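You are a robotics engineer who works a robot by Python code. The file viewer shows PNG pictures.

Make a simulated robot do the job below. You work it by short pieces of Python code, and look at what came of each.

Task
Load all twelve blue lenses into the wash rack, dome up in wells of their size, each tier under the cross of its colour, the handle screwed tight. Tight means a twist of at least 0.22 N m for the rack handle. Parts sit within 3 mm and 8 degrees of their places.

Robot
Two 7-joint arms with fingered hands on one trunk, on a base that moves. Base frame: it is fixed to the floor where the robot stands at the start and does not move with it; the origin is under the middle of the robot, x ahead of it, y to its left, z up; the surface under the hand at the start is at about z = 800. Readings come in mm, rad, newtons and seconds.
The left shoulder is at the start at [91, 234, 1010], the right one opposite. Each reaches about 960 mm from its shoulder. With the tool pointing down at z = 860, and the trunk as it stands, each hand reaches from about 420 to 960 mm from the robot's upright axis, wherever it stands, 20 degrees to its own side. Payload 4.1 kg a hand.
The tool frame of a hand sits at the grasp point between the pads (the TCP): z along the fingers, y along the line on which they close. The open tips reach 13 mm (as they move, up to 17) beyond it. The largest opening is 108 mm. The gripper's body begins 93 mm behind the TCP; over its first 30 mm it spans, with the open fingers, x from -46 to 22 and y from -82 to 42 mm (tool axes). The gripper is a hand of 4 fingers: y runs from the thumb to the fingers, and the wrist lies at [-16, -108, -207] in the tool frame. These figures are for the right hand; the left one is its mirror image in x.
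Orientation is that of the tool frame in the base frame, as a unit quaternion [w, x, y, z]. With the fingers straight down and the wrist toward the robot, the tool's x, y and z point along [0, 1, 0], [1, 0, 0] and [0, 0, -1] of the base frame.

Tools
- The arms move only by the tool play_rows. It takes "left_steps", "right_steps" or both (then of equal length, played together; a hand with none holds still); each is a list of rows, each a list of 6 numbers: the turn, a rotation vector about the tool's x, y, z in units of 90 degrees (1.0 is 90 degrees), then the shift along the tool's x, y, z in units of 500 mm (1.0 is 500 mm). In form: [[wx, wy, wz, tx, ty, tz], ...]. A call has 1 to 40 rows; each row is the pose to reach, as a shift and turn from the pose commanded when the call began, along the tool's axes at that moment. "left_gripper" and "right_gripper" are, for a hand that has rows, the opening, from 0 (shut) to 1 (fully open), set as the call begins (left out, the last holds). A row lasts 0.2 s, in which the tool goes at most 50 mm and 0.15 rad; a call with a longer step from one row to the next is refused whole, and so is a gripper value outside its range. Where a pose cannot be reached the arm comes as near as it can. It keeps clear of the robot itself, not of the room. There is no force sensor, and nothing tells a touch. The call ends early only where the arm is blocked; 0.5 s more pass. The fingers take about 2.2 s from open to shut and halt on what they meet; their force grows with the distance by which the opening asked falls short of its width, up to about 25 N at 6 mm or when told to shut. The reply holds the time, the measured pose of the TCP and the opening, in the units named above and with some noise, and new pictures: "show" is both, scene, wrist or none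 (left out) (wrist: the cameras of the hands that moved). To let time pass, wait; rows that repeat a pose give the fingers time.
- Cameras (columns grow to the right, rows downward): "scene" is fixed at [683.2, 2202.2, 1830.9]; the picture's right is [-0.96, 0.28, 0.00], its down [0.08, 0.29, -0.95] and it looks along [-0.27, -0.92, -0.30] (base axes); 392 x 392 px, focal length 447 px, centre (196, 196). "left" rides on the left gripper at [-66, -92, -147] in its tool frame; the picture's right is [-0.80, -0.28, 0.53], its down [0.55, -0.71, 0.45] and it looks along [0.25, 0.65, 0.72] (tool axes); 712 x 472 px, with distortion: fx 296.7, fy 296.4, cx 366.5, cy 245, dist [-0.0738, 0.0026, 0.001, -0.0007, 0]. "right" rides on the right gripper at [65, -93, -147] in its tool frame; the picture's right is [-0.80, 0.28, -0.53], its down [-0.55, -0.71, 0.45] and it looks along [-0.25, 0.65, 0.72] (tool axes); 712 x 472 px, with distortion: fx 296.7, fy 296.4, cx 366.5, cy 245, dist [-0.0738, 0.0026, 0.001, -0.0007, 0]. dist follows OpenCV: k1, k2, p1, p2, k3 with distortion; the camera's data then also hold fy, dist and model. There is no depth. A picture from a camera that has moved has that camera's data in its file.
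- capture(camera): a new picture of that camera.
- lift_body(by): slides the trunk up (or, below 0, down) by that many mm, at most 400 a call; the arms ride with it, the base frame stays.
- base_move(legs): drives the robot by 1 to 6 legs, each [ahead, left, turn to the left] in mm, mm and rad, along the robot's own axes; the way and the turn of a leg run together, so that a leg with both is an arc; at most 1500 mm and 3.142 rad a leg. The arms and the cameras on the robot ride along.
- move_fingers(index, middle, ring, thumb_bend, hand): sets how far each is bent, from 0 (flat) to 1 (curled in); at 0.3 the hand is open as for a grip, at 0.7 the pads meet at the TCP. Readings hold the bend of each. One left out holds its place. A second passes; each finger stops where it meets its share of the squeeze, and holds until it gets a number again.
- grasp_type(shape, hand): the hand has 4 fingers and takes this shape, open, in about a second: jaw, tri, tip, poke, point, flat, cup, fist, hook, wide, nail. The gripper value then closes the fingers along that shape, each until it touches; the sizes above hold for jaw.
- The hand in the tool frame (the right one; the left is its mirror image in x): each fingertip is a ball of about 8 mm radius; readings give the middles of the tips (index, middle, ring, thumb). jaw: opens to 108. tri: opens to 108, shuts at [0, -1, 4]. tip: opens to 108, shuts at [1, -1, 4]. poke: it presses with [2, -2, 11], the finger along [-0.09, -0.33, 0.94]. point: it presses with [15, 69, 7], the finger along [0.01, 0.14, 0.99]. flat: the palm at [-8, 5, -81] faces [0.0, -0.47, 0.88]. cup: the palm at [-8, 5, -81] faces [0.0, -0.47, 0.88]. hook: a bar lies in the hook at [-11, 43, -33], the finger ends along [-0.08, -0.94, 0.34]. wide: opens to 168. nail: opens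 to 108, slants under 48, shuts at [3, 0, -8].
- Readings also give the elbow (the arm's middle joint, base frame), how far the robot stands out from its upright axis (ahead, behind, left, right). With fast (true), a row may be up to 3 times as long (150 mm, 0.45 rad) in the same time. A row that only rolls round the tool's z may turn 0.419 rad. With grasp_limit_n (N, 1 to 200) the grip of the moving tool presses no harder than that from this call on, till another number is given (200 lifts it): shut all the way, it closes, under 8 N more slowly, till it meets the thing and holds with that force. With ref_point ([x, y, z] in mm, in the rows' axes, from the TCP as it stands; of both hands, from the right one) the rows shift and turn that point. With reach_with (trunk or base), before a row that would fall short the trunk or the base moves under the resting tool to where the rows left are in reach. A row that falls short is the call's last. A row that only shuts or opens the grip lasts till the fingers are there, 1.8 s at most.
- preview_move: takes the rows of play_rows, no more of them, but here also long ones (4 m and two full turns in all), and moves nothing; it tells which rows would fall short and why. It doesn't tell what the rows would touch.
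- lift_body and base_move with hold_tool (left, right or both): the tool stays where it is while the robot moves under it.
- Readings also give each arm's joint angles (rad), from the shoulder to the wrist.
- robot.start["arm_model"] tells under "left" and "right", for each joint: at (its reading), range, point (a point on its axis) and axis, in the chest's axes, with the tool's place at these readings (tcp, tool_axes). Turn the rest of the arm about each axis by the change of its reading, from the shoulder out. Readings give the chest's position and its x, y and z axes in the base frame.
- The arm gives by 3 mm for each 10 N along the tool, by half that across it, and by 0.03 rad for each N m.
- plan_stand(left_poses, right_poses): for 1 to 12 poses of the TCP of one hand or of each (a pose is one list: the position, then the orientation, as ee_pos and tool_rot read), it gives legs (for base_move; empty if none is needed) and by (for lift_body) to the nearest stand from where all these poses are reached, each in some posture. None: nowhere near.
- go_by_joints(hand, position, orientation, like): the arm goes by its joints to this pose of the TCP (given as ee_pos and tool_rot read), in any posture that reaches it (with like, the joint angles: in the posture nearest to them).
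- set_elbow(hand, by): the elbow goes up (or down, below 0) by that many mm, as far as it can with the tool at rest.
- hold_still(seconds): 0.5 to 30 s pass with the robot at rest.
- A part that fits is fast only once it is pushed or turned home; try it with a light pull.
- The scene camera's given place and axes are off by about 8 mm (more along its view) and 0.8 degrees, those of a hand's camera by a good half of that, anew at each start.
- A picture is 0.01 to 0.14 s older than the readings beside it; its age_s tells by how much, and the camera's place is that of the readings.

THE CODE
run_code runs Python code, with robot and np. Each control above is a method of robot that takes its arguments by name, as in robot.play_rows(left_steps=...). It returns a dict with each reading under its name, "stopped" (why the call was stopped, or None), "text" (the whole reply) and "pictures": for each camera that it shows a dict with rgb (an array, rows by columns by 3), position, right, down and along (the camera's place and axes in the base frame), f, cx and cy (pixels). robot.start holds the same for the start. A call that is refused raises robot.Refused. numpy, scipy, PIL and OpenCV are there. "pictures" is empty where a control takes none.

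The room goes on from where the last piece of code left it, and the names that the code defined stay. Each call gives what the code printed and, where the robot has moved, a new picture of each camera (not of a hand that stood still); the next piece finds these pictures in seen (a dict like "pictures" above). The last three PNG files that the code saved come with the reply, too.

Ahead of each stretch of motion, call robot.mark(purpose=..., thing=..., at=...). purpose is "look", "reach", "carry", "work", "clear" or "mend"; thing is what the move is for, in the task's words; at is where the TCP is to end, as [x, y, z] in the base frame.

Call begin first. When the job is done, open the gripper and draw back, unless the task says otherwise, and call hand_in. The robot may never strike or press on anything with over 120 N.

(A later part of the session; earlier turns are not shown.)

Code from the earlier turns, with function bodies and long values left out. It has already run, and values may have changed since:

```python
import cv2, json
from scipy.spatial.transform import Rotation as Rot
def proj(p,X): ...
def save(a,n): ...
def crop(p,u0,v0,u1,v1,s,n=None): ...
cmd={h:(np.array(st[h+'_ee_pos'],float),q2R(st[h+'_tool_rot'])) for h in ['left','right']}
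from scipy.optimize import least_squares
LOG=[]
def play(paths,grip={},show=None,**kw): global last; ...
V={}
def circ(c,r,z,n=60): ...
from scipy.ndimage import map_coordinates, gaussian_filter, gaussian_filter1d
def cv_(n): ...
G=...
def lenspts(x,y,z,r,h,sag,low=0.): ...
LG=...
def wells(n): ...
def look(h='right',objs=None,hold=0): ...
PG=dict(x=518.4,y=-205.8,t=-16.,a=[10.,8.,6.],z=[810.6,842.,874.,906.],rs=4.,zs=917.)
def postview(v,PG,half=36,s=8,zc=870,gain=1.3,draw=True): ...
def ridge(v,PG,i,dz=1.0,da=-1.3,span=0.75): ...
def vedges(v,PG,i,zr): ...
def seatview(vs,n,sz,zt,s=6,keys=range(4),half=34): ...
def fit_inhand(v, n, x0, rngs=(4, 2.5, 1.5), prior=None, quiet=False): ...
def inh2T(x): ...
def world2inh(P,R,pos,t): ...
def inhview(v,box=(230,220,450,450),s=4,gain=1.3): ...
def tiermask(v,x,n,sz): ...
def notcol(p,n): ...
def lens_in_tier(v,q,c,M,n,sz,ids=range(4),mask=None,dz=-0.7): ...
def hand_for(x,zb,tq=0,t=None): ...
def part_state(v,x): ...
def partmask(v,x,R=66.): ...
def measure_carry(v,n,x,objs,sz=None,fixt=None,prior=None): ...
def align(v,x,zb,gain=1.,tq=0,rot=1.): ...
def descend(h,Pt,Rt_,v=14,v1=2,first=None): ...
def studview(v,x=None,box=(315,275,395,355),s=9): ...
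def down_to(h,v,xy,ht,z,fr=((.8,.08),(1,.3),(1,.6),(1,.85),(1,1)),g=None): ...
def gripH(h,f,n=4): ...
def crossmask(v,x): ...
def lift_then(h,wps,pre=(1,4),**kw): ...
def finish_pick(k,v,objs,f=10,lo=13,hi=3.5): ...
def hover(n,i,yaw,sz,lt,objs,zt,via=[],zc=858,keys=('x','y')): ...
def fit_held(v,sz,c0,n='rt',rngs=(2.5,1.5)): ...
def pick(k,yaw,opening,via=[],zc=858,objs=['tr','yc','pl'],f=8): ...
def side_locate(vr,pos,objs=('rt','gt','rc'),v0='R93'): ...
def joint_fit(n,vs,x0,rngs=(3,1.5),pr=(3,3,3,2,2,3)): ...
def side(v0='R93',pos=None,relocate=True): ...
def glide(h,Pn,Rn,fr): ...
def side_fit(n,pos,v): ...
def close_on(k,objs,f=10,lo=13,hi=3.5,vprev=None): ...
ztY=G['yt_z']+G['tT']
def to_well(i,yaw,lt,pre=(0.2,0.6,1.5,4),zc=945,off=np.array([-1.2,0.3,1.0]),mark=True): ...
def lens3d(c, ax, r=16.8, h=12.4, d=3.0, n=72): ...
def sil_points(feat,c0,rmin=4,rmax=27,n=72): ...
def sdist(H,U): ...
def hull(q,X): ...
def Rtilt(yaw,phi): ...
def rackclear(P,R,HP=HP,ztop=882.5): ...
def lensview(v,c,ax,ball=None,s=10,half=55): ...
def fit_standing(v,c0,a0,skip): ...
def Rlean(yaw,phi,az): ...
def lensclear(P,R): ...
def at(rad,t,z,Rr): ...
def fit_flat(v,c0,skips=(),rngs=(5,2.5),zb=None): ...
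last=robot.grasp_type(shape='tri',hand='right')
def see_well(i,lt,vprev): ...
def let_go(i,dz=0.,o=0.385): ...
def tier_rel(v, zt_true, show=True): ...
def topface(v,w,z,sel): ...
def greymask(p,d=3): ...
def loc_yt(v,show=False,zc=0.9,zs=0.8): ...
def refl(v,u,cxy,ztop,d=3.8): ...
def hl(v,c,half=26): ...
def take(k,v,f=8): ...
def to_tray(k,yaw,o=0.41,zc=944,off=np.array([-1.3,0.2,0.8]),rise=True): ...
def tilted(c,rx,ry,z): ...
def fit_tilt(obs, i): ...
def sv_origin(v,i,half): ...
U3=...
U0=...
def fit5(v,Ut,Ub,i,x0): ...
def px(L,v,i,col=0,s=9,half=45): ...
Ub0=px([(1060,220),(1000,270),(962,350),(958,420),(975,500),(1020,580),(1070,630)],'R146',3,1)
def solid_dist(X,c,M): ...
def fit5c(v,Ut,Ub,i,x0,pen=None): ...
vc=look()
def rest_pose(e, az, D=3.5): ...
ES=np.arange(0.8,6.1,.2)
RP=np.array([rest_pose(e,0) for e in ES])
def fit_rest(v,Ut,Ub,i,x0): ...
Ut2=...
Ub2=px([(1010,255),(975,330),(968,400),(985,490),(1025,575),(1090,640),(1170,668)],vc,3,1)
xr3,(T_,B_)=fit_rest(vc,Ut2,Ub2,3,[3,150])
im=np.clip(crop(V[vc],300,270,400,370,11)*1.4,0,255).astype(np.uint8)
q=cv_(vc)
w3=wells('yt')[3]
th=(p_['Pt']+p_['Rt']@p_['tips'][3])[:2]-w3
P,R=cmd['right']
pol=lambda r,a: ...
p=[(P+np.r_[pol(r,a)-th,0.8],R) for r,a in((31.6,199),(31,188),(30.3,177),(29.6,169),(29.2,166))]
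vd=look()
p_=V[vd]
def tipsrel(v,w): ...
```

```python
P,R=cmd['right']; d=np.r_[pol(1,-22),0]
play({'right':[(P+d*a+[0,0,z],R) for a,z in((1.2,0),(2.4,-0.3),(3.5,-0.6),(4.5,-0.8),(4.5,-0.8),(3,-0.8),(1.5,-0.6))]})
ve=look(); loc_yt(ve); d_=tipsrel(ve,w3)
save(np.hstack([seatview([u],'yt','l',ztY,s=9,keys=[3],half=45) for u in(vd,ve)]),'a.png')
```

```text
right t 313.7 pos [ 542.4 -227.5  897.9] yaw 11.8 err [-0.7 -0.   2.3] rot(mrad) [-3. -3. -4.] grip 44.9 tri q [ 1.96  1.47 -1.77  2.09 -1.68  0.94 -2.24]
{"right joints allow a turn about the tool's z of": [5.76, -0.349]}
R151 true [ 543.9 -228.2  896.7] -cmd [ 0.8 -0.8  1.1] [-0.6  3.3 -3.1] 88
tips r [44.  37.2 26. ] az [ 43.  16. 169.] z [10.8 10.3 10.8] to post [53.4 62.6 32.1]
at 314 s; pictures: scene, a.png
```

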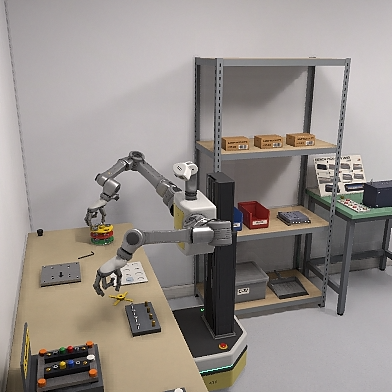

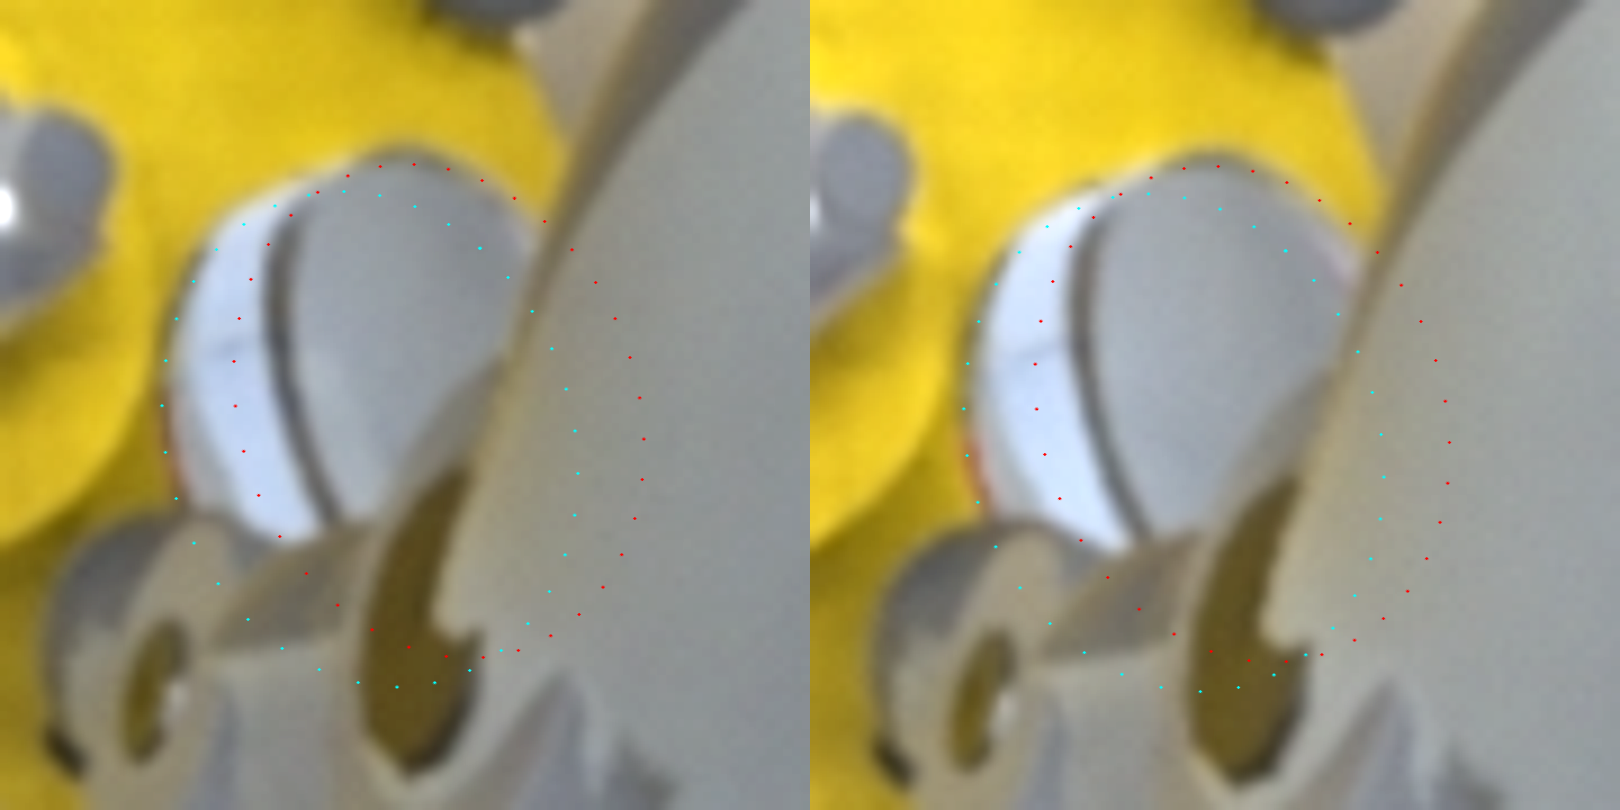

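```python
p_=V[ve]; tip=(p_['Pt']+p_['Rt']@np.array([-2.7,-31.6,2.8]))-np.r_[w3,ztY]; print(tip.round(1)); P,R=cmd['right']; base=P-tip
def tp(r,a,z): return (base+np.r_[pol(r,a),z],R)
play({'right':[tp(27,168,15),tp(26.5,165,22),tp(23.5,157,27),tp(20,148,27.5),tp(19,145,25.5),tp(19,145,23.5),tp(18.8,145,22.3)]})
vf=look(); loc_yt(vf); d_=tipsrel(vf,w3); print(last['right_fingertips'])
save(np.hstack([seatview([u],'yt','l',ztY,s=9,keys=[3],half=45) for u in(ve,vf)]),'a.png')
```

```text
[-26.2   5.1  11.8]
right t 315.5 pos [ 552.7 -222.8  908.6] yaw 11.8 err [-1.2 -1.   2.5] rot(mrad) [-3. -3. -4.] grip 44.7 tri q [ 1.96  1.44 -1.75  2.05 -1.65  0.95 -2.26]
{"right joints allow a turn about the tool's z of": [5.76, -0.349]}
R152 true [ 554.1 -222.1  907.1] -cmd [ 0.2 -0.3  1. ] [ 0.8  1.9 -4.3] 81
tips r [55.7 48.8 18.5] az [ 41.  20. 142.] z [21.3 20.7 21.5] to post [63.2 70.  26.2]
[[9.9, 30.5, 3.6], [-10.2, 30.1, 4.1], [-27.2, -7.5, -59.8], [-2.8, -30.1, 3.4]]
at 315 s; pictures: scene, right, a.png
```

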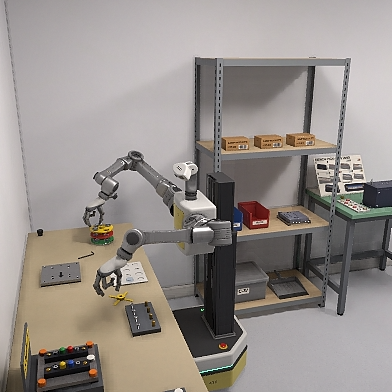

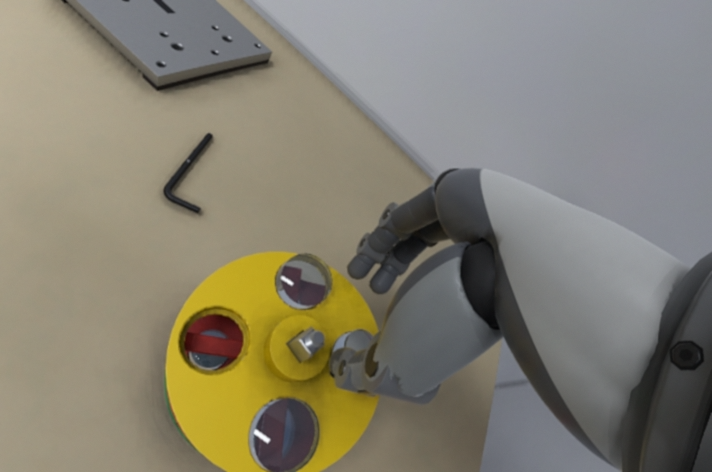

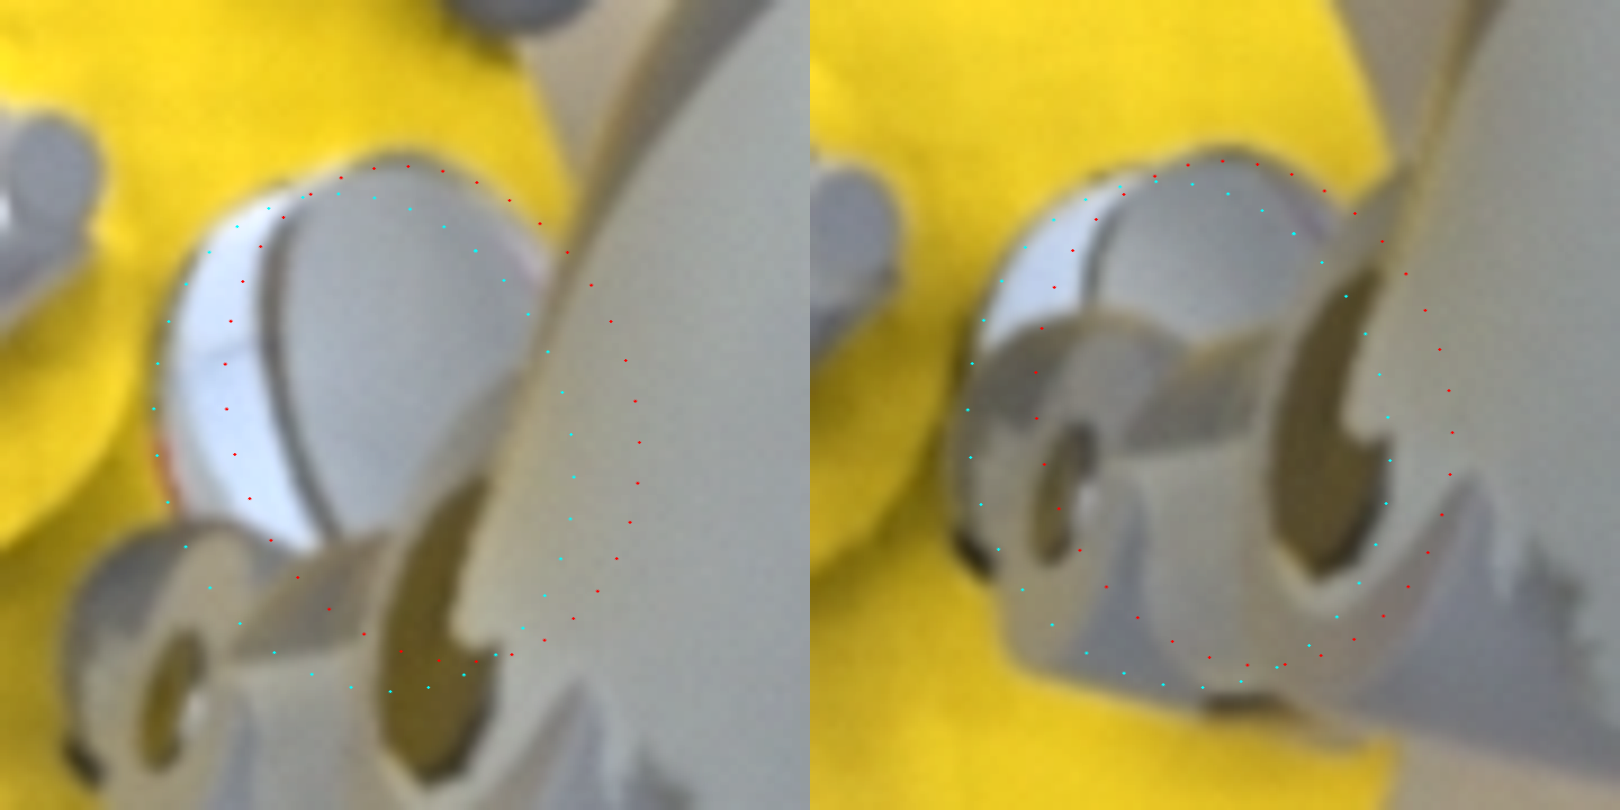

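```python
play({'right':[tp(18.6,146,21.2),tp(18.4,146,20.3)]})
vg=look(); loc_yt(vg); d_=tipsrel(vg,w3); print(last['right_fingertips'])
save(np.hstack([seatview([u],'yt','l',ztY,s=9,keys=[3],half=45) for u in(vf,vg)]),'a.png')
s=robot.capture(camera='scene')['pictures']['scene']
save(crop(s['rgb'],80,205,125,245,24),'b.png')
```

```text
right t 316.1 pos [ 553.3 -223.3  906.3] yaw 11.8 err [-0.7 -1.   2.2] rot(mrad) [-3. -3. -4.] grip 45.2 tri q [ 1.96  1.44 -1.75  2.05 -1.66  0.95 -2.26]
{"right joints allow a turn about the tool's z of": [5.76, -0.349]}
R153 true [ 554.2 -222.5  905.2] -cmd [ 0.2 -0.2  1.1] [-1.3  0.5 -2.1] 74
tips r [55.5 48.8 18.8] az [ 40.  19. 147.] z [19.4 18.9 20.2] to post [63.3 70.2 27. ]
[[9.9, 30.5, 3.6], [-10.2, 30.1, 4.1], [-27.2, -7.5, -59.8], [-3.2, -31.6, 2.8]]
at 316 s; pictures: scene, a.png, b.png
```

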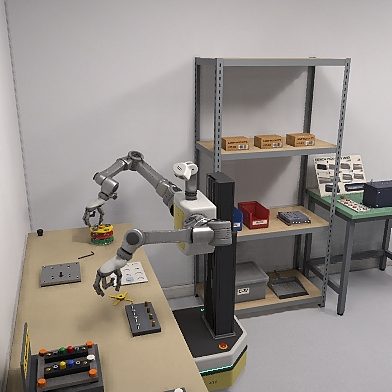

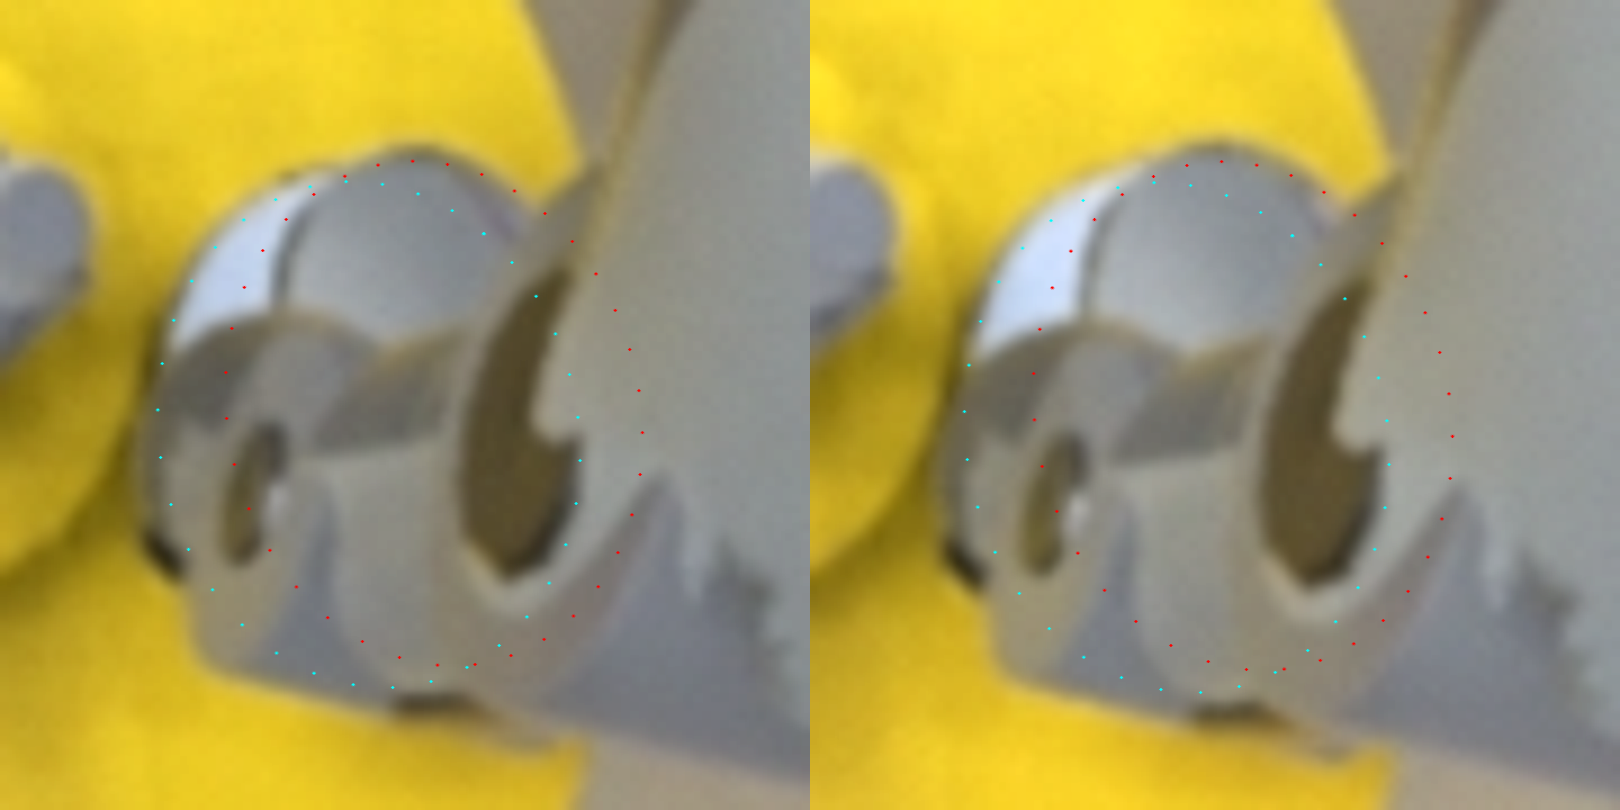

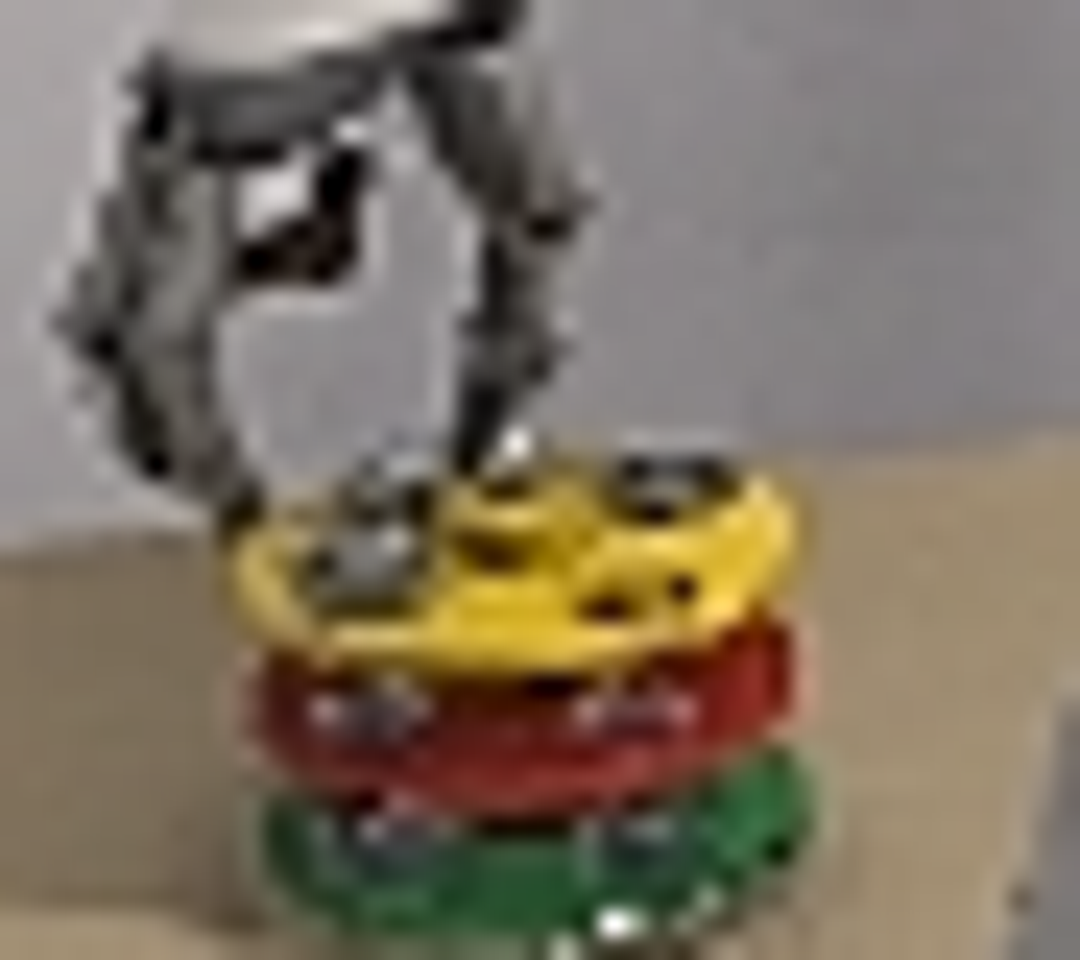

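```python
import inspect
print(cmd)
print(wells('yt'))
print(list(V.keys())[-5:])
```

```text
{'left': (array([560., 590., 930.]), array([[-2.07911691e-01,  9.78147601e-01,  6.74066672e-19],
       [ 9.78147601e-01,  2.07911691e-01, -5.45848428e-19],
       [-6.74066672e-19,  5.45848428e-19, -1.00000000e+00]])), 'right': (array([ 554.03904317, -222.26887081,  904.08768282]), array([[-0.20791169,  0.9781476 ,  0.        ],
       [ 0.9781476 ,  0.20791169,  0.        ],
       [ 0.        ,  0.        , -1.        ]]))}
[array([ 555.53253397, -184.60285012]), array([ 497.70285012, -168.76746603]), array([ 481.86746603, -226.59714988]), array([ 539.69714988, -242.43253397])]
['R149', 'R150', 'R151', 'R152', 'R153']
at 316 s; pictures: none, as the robot has not moved
```

```python
save(np.vstack([seatview([v],'yt','l',ztY,s=9,keys=[3,0],half=45) for v in ['R151','R153']]),'a.png')
save(V['R153']['rgb'],'b.png')
print(last['right_fingertips'], last['right_grip_width'])
print([k for k in last.keys()])
```

```text
[[9.9, 30.5, 3.6], [-10.2, 30.1, 4.1], [-27.2, -7.5, -59.8], [-3.2, -31.6, 2.8]] 45.2
['stopped', 'text', 'time_s', 'left_ee_pos', 'left_tool_rot', 'left_grip_width', 'left_shape', 'left_bend', 'left_fingertips', 'left_joint angles', 'left_elbow', 'right_ee_pos', 'right_tool_rot', 'right_grip_width', 'right_shape', 'right_bend', 'right_fingertips', 'right_joint angles', 'right_elbow', "right joints allow a turn about the tool's z of", 'trunk travel left (down, up)', 'robot x, y, heading', 'stands out', 'chest position', 'chest axes', 'pictures']
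at 316 s; pictures: a.png, b.png
```

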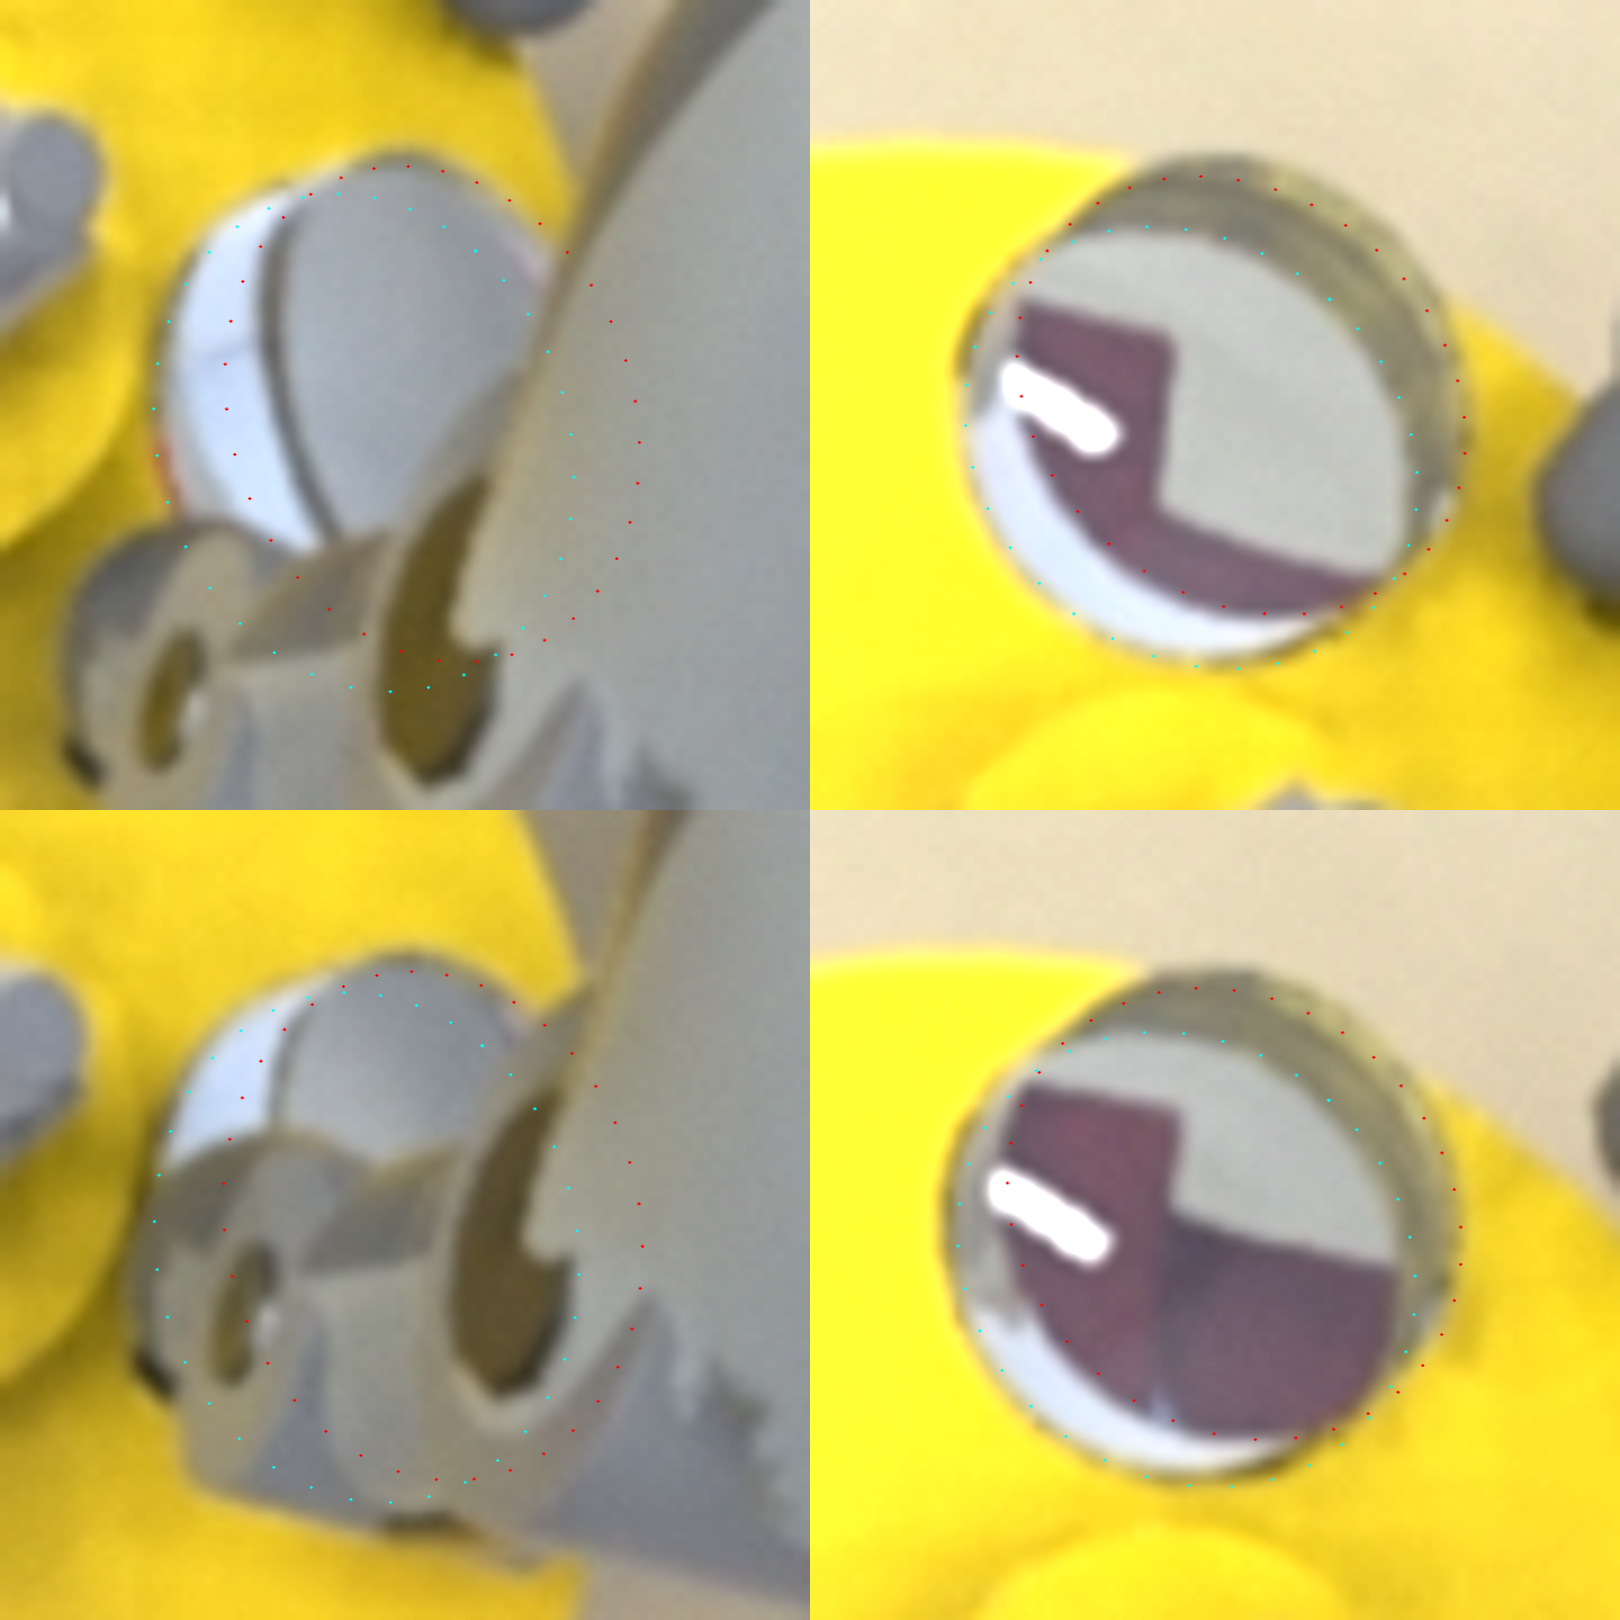

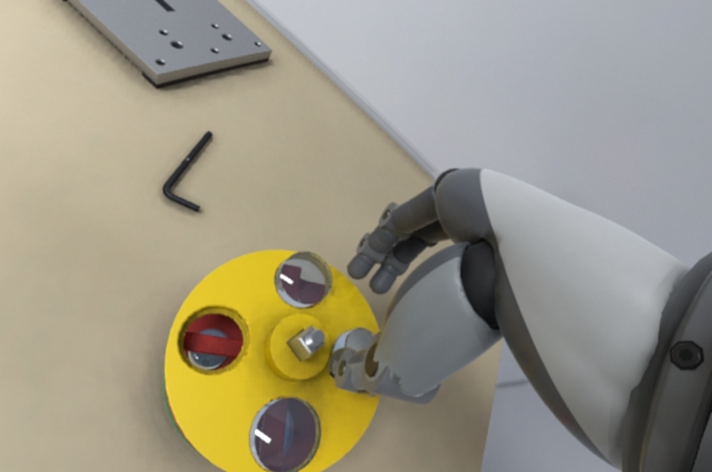

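```python
for r in LOG[-9:]:
    print(r['time_s'], np.round(r['right_ee_pos'],1), r['right_fingertips'][3], r['right_fingertips'][0], r['right_bend'])
w3=wells('yt')[3]
for v in ['R148','R149','R150','R151','R152','R153']:
    if 'Pt' in V[v]:
        print(v,V[v]['Pt'].round(1)); tipsrel(v,w3)
def ballc(v,c,r=8):
    q=cv_(v); d=c-q['position']; d/=np.linalg.norm(d); a=np.cross(d,[0,0,1.]); a/=np.linalg.norm(a); b=np.cross(d,a); t=np.linspace(0,2*np.pi,40)
    return c+r*(np.cos(t)[:,None]*a+np.sin(t)[:,None]*b)
ims=[]
for v in ['R149','R151','R152','R153']:
    q=cv_(v); c=proj(q,np.r_[w3,ztY+5])[0]; box=(int(c[0])-45,int(c[1])-45,int(c[0])+45,int(c[1])+45); s=9
    img=np.clip(crop(V[v],*box,s)*1.4,0,255).astype(np.uint8)
    p=V[v]; Xt=p['Pt']+p['tips'][3]@p['Rt'].T
    for XX,col in((ballc(v,Xt),(255,0,0)),(circ(w3,G['ytw'],ztY,36),(0,255,255))):
        for u in (proj(q,XX)-box[:2]+.5)*s-.5: cv2.circle(img,tuple(np.round(u*16).astype(int)),24,col,-1,cv2.LINE_AA,4)
    ims.append(img)
save(np.vstack([np.hstack(ims[:2]),np.hstack(ims[2:])]),'a.png')
```

```text
305.5 [ 537.5 -244.   898.7] [-1.1, -22.1, 2.6] [10.0, 20.5, 3.8] [0.61, 0.61, 1.0, 0.61]
307.2 [ 536.9 -243.1  897.8] [-1.3, -27.1, 2.6] [8.3, 28.2, 4.5] [0.55, 0.57, 0.96, 0.56]
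308.1 [ 537.4 -244.1  899.6] [-1.7, -21.5, 2.7] [8.5, 22.8, 3.9] [0.59, 0.59, 1.0, 0.59]
309.0 [ 539.5 -247.1  897.3] [-0.8, -21.2, 2.9] [10.7, 21.6, 4.0] [0.59, 0.62, 1.0, 0.6]
310.7 [ 539.2 -246.5  897.5] [-2.7, -31.8, 2.6] [9.9, 30.5, 3.6] [0.53, 0.53, 0.95, 0.53]
312.0 [ 541.8 -227.3  898.9] [-2.4, -30.0, 2.8] [9.9, 30.5, 3.6] [0.53, 0.53, 0.95, 0.53]
313.7 [ 542.4 -227.5  897.9] [-2.9, -30.9, 3.8] [9.9, 30.5, 3.6] [0.53, 0.53, 0.95, 0.53]
315.5 [ 552.7 -222.8  908.6] [-2.8, -30.1, 3.4] [9.9, 30.5, 3.6] [0.53, 0.53, 0.95, 0.53]
316.1 [ 553.3 -223.3  906.3] [-3.2, -31.6, 2.8] [9.9, 30.5, 3.6] [0.53, 0.53, 0.95, 0.53]
R148 [ 540.3 -246.   895.8]
tips r [22.6 24.7 21.8] az [  30.  -23. -156.] z [ 9.5  9.6 10.7] to post [47.9 63.9 45.6]
R149 [ 541.  -246.3  896.6]
tips r [31.6 33.8 32. ] az [  23.  -13. -156.] z [10.7 10.2 11.8] to post [55.9 69.9 50.6]
R150 [ 542.9 -226.4  896.9]
tips r [44.5 36.8 26.8] az [ 46.  19. 164.] z [10.9 10.4 12. ] to post [52.2 60.9 29.7]
R151 [ 543.9 -228.2  896.7]
tips r [44.  37.2 26. ] az [ 43.  16. 169.] z [10.8 10.3 10.8] to post [53.4 62.6 32.1]
R152 [ 554.1 -222.1  907.1]
tips r [55.7 48.8 18.5] az [ 41.  20. 142.] z [21.3 20.7 21.5] to post [63.2 70.  26.2]
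R153 [ 554.2 -222.5  905.2]
tips r [55.5 48.8 18.8] az [ 40.  19. 147.] z [19.4 18.9 20.2] to post [63.3 70.2 27. ]
at 316 s; pictures: a.png
```

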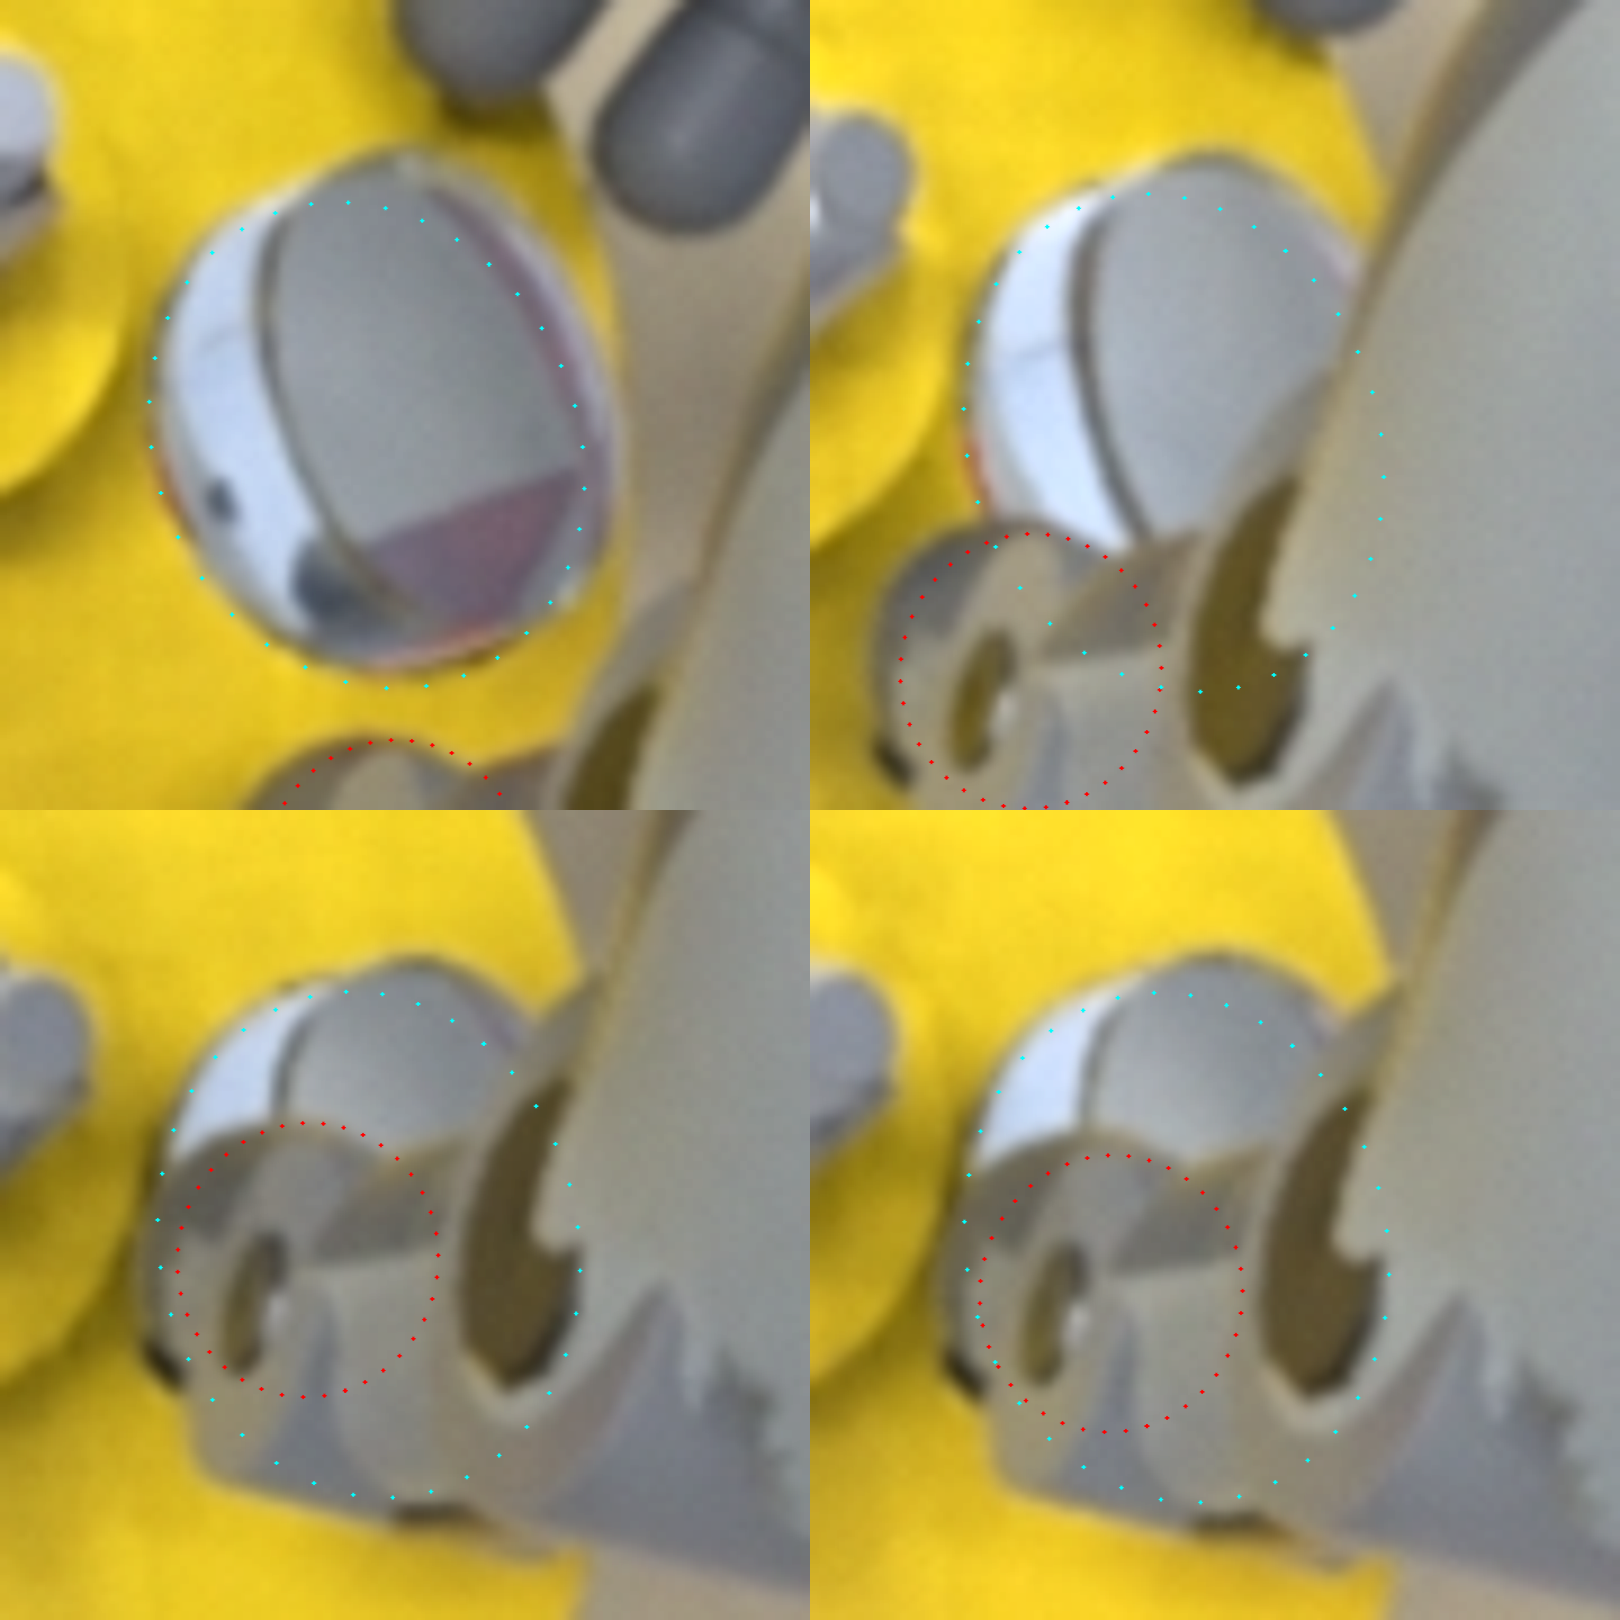

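```python
print(cmd['right'][0]-base)
robot.mark(purpose='mend',thing='blue lens',at=list(np.round(cmd['right'][0]-[0,0,1.7],1)))
P,R=cmd['right']
play({'right':[(P-[0,0,0.9],R),(P-[0,0,1.7],R)]})
v=look(); loc_yt(v); tipsrel(v,w3); print(last['right_fingertips'])
def thumbview(vs):
    ims=[]
    for v in vs:
        q=cv_(v); c=proj(q,np.r_[w3,ztY+5])[0]; box=(int(c[0])-45,int(c[1])-45,int(c[0])+45,int(c[1])+45); s=9
        img=np.clip(crop(V[v],*box,s)*1.4,0,255).astype(np.uint8)
        X=lenspts(*w3,ztY-3.1,*LG['l'],low=0.5)
        for XX,col in((X[0:72:2],(255,0,0)),(circ(w3,G['ytw'],ztY,36),(0,255,255))):
            for u in (proj(q,XX)-box[:2]+.5)*s-.5: cv2.circle(img,tuple(np.round(u*16).astype(int)),24,col,-1,cv2.LINE_AA,4)
        ims.append(img)
    return np.hstack(ims)
save(thumbview(['R153',v]),'a.png')
```

```text
[-15.25429134  10.28914942  20.3       ]
right t 317.1 pos [ 552.5 -222.1  903.2] yaw 11.8 err [-1.5  0.2  0.8] rot(mrad) [-3. -3. -4.] grip 45.8 tri q [ 1.96  1.44 -1.75  2.05 -1.66  0.95 -2.26]
{"right joints allow a turn about the tool's z of": [5.76, -0.349]}
R154 true [ 554.4 -221.9  903.1] -cmd [0.4 0.4 0.7] [-5.7 -1.2 -0.1] 68
tips r [56.1 49.3 19.1] az [ 41.  20. 148.] z [17.2 16.9 17.7] to post [63.5 70.2 27.1]
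[[9.9, 30.5, 3.6], [-10.2, 30.1, 4.1], [-27.2, -7.5, -59.8], [-3.7, -32.4, 3.2]]
at 317 s; pictures: scene, a.png
```

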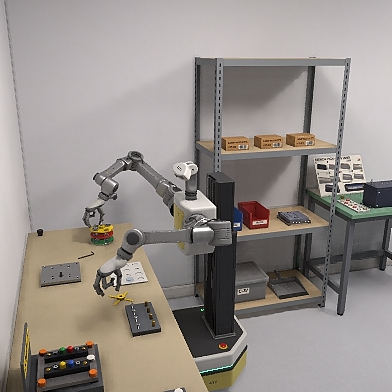

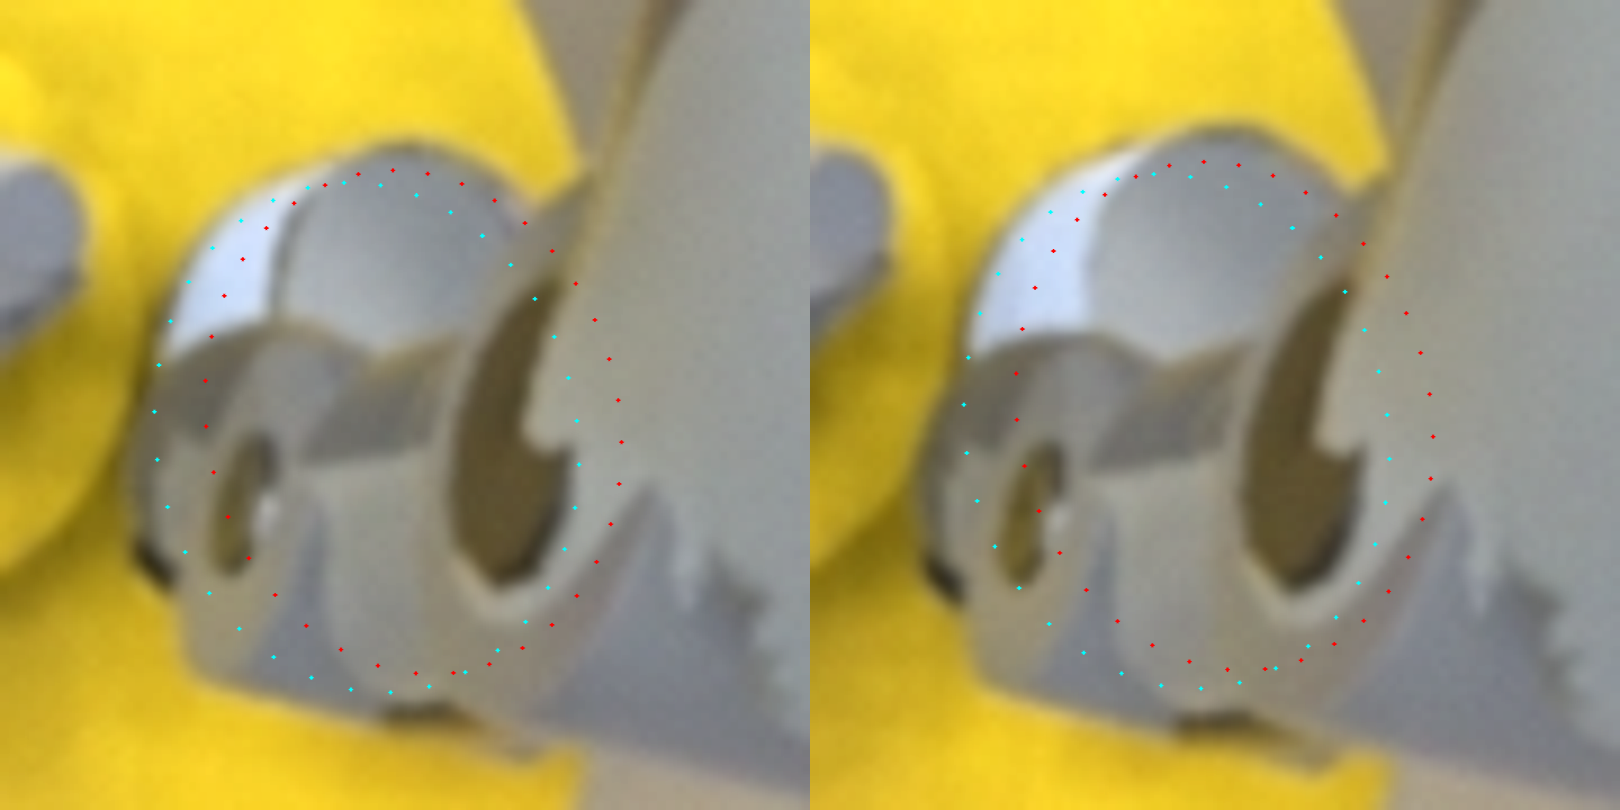

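```python
from scipy.spatial import ConvexHull
def silh(v,i,angs,r0=18,r1=36,thr=None):
    # outline of the lens against the yellow disc, by rays from its middle
    q=cv_(v); c=proj(q,np.r_[wells('yt')[i],ztY+5])[0]; img=V[v]['rgb'].astype(float); out=[]
    for a in angs:
        d=np.array([np.cos(np.radians(a)),np.sin(np.radians(a))]); s=np.arange(r0,r1,.1); S=c+s[:,None]*d
        pr=np.stack([map_coordinates(img[:,:,k],[S[:,1],S[:,0]],order=1) for k in range(3)],-1)
        y=(pr[:,0]+pr[:,1])/2-pr[:,2]; y=y/np.maximum((pr[:,0]+pr[:,1])/2,30)
        g=gaussian_filter1d(y,5,order=1); out.append(S[g.argmax()])
    return np.array(out)
def lensmodel(c,rx,ry,z):
    M=Rot.from_rotvec(np.radians([rx,ry,0])).as_matrix(); X=lenspts(0,0,0,*LG['l']); return np.r_[c,z]+X@M.T
def hulld(U,pts):
    h=ConvexHull(U); E=h.equations; return (pts@E[:,:2].T+E[:,2]).max(1)
def show_sil(v,i,pts,X=None,s=9):
    q=cv_(v); c=proj(q,np.r_[wells('yt')[i],ztY+5])[0]; box=(int(c[0])-45,int(c[1])-45,int(c[0])+45,int(c[1])+45)
    img=np.clip(crop(V[v],*box,s)*1.4,0,255).astype(np.uint8)
    for u in (pts-box[:2]+.5)*s-.5: cv2.circle(img,tuple(np.round(u*16).astype(int)),40,(0,160,0),-1,cv2.LINE_AA,4)
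    if X is not None:
        for XX,col in((X[0:72:2],(255,0,0)),(X[-72::2],(0,0,255))):
            for u in (proj(q,XX)-box[:2]+.5)*s-.5: cv2.circle(img,tuple(np.round(u*16).astype(int)),24,col,-1,cv2.LINE_AA,4)
    return img
print([ (k, V[k].get('Pt',np.zeros(3)).round(0)) for k in V if k[0]=='R' and k[1:].isdigit() and int(k[1:])>=140])
ims=[show_sil(v,3,silh(v,3,np.arange(0,360,10))) for v in ['R145','R146','R147','R148','R149','R150'] if v in V]
save(cv2.resize(np.vstack([np.hstack(ims[:3]),np.hstack(ims[3:])]),None,fx=.8,fy=.8),'a.png')
```

```text
[('R140', array([387., 253., 833.])), ('R141', array([387., 251., 820.])), ('R142', array([387., 251., 820.])), ('R143', array([ 541., -245.,  904.])), ('R144', array([ 540., -244.,  898.])), ('R145', array([ 540., -245.,  897.])), ('R146', array([ 539., -244.,  896.])), ('R147', array([ 539., -244.,  897.])), ('R148', array([ 540., -246.,  896.])), ('R149', array([ 541., -246.,  897.])), ('R150', array([ 543., -226.,  897.])), ('R151', array([ 544., -228.,  897.])), ('R152', array([ 554., -222.,  907.])), ('R153', array([ 554., -222.,  905.])), ('R154', array([ 554., -222.,  903.]))]
at 317 s; pictures: a.png
```

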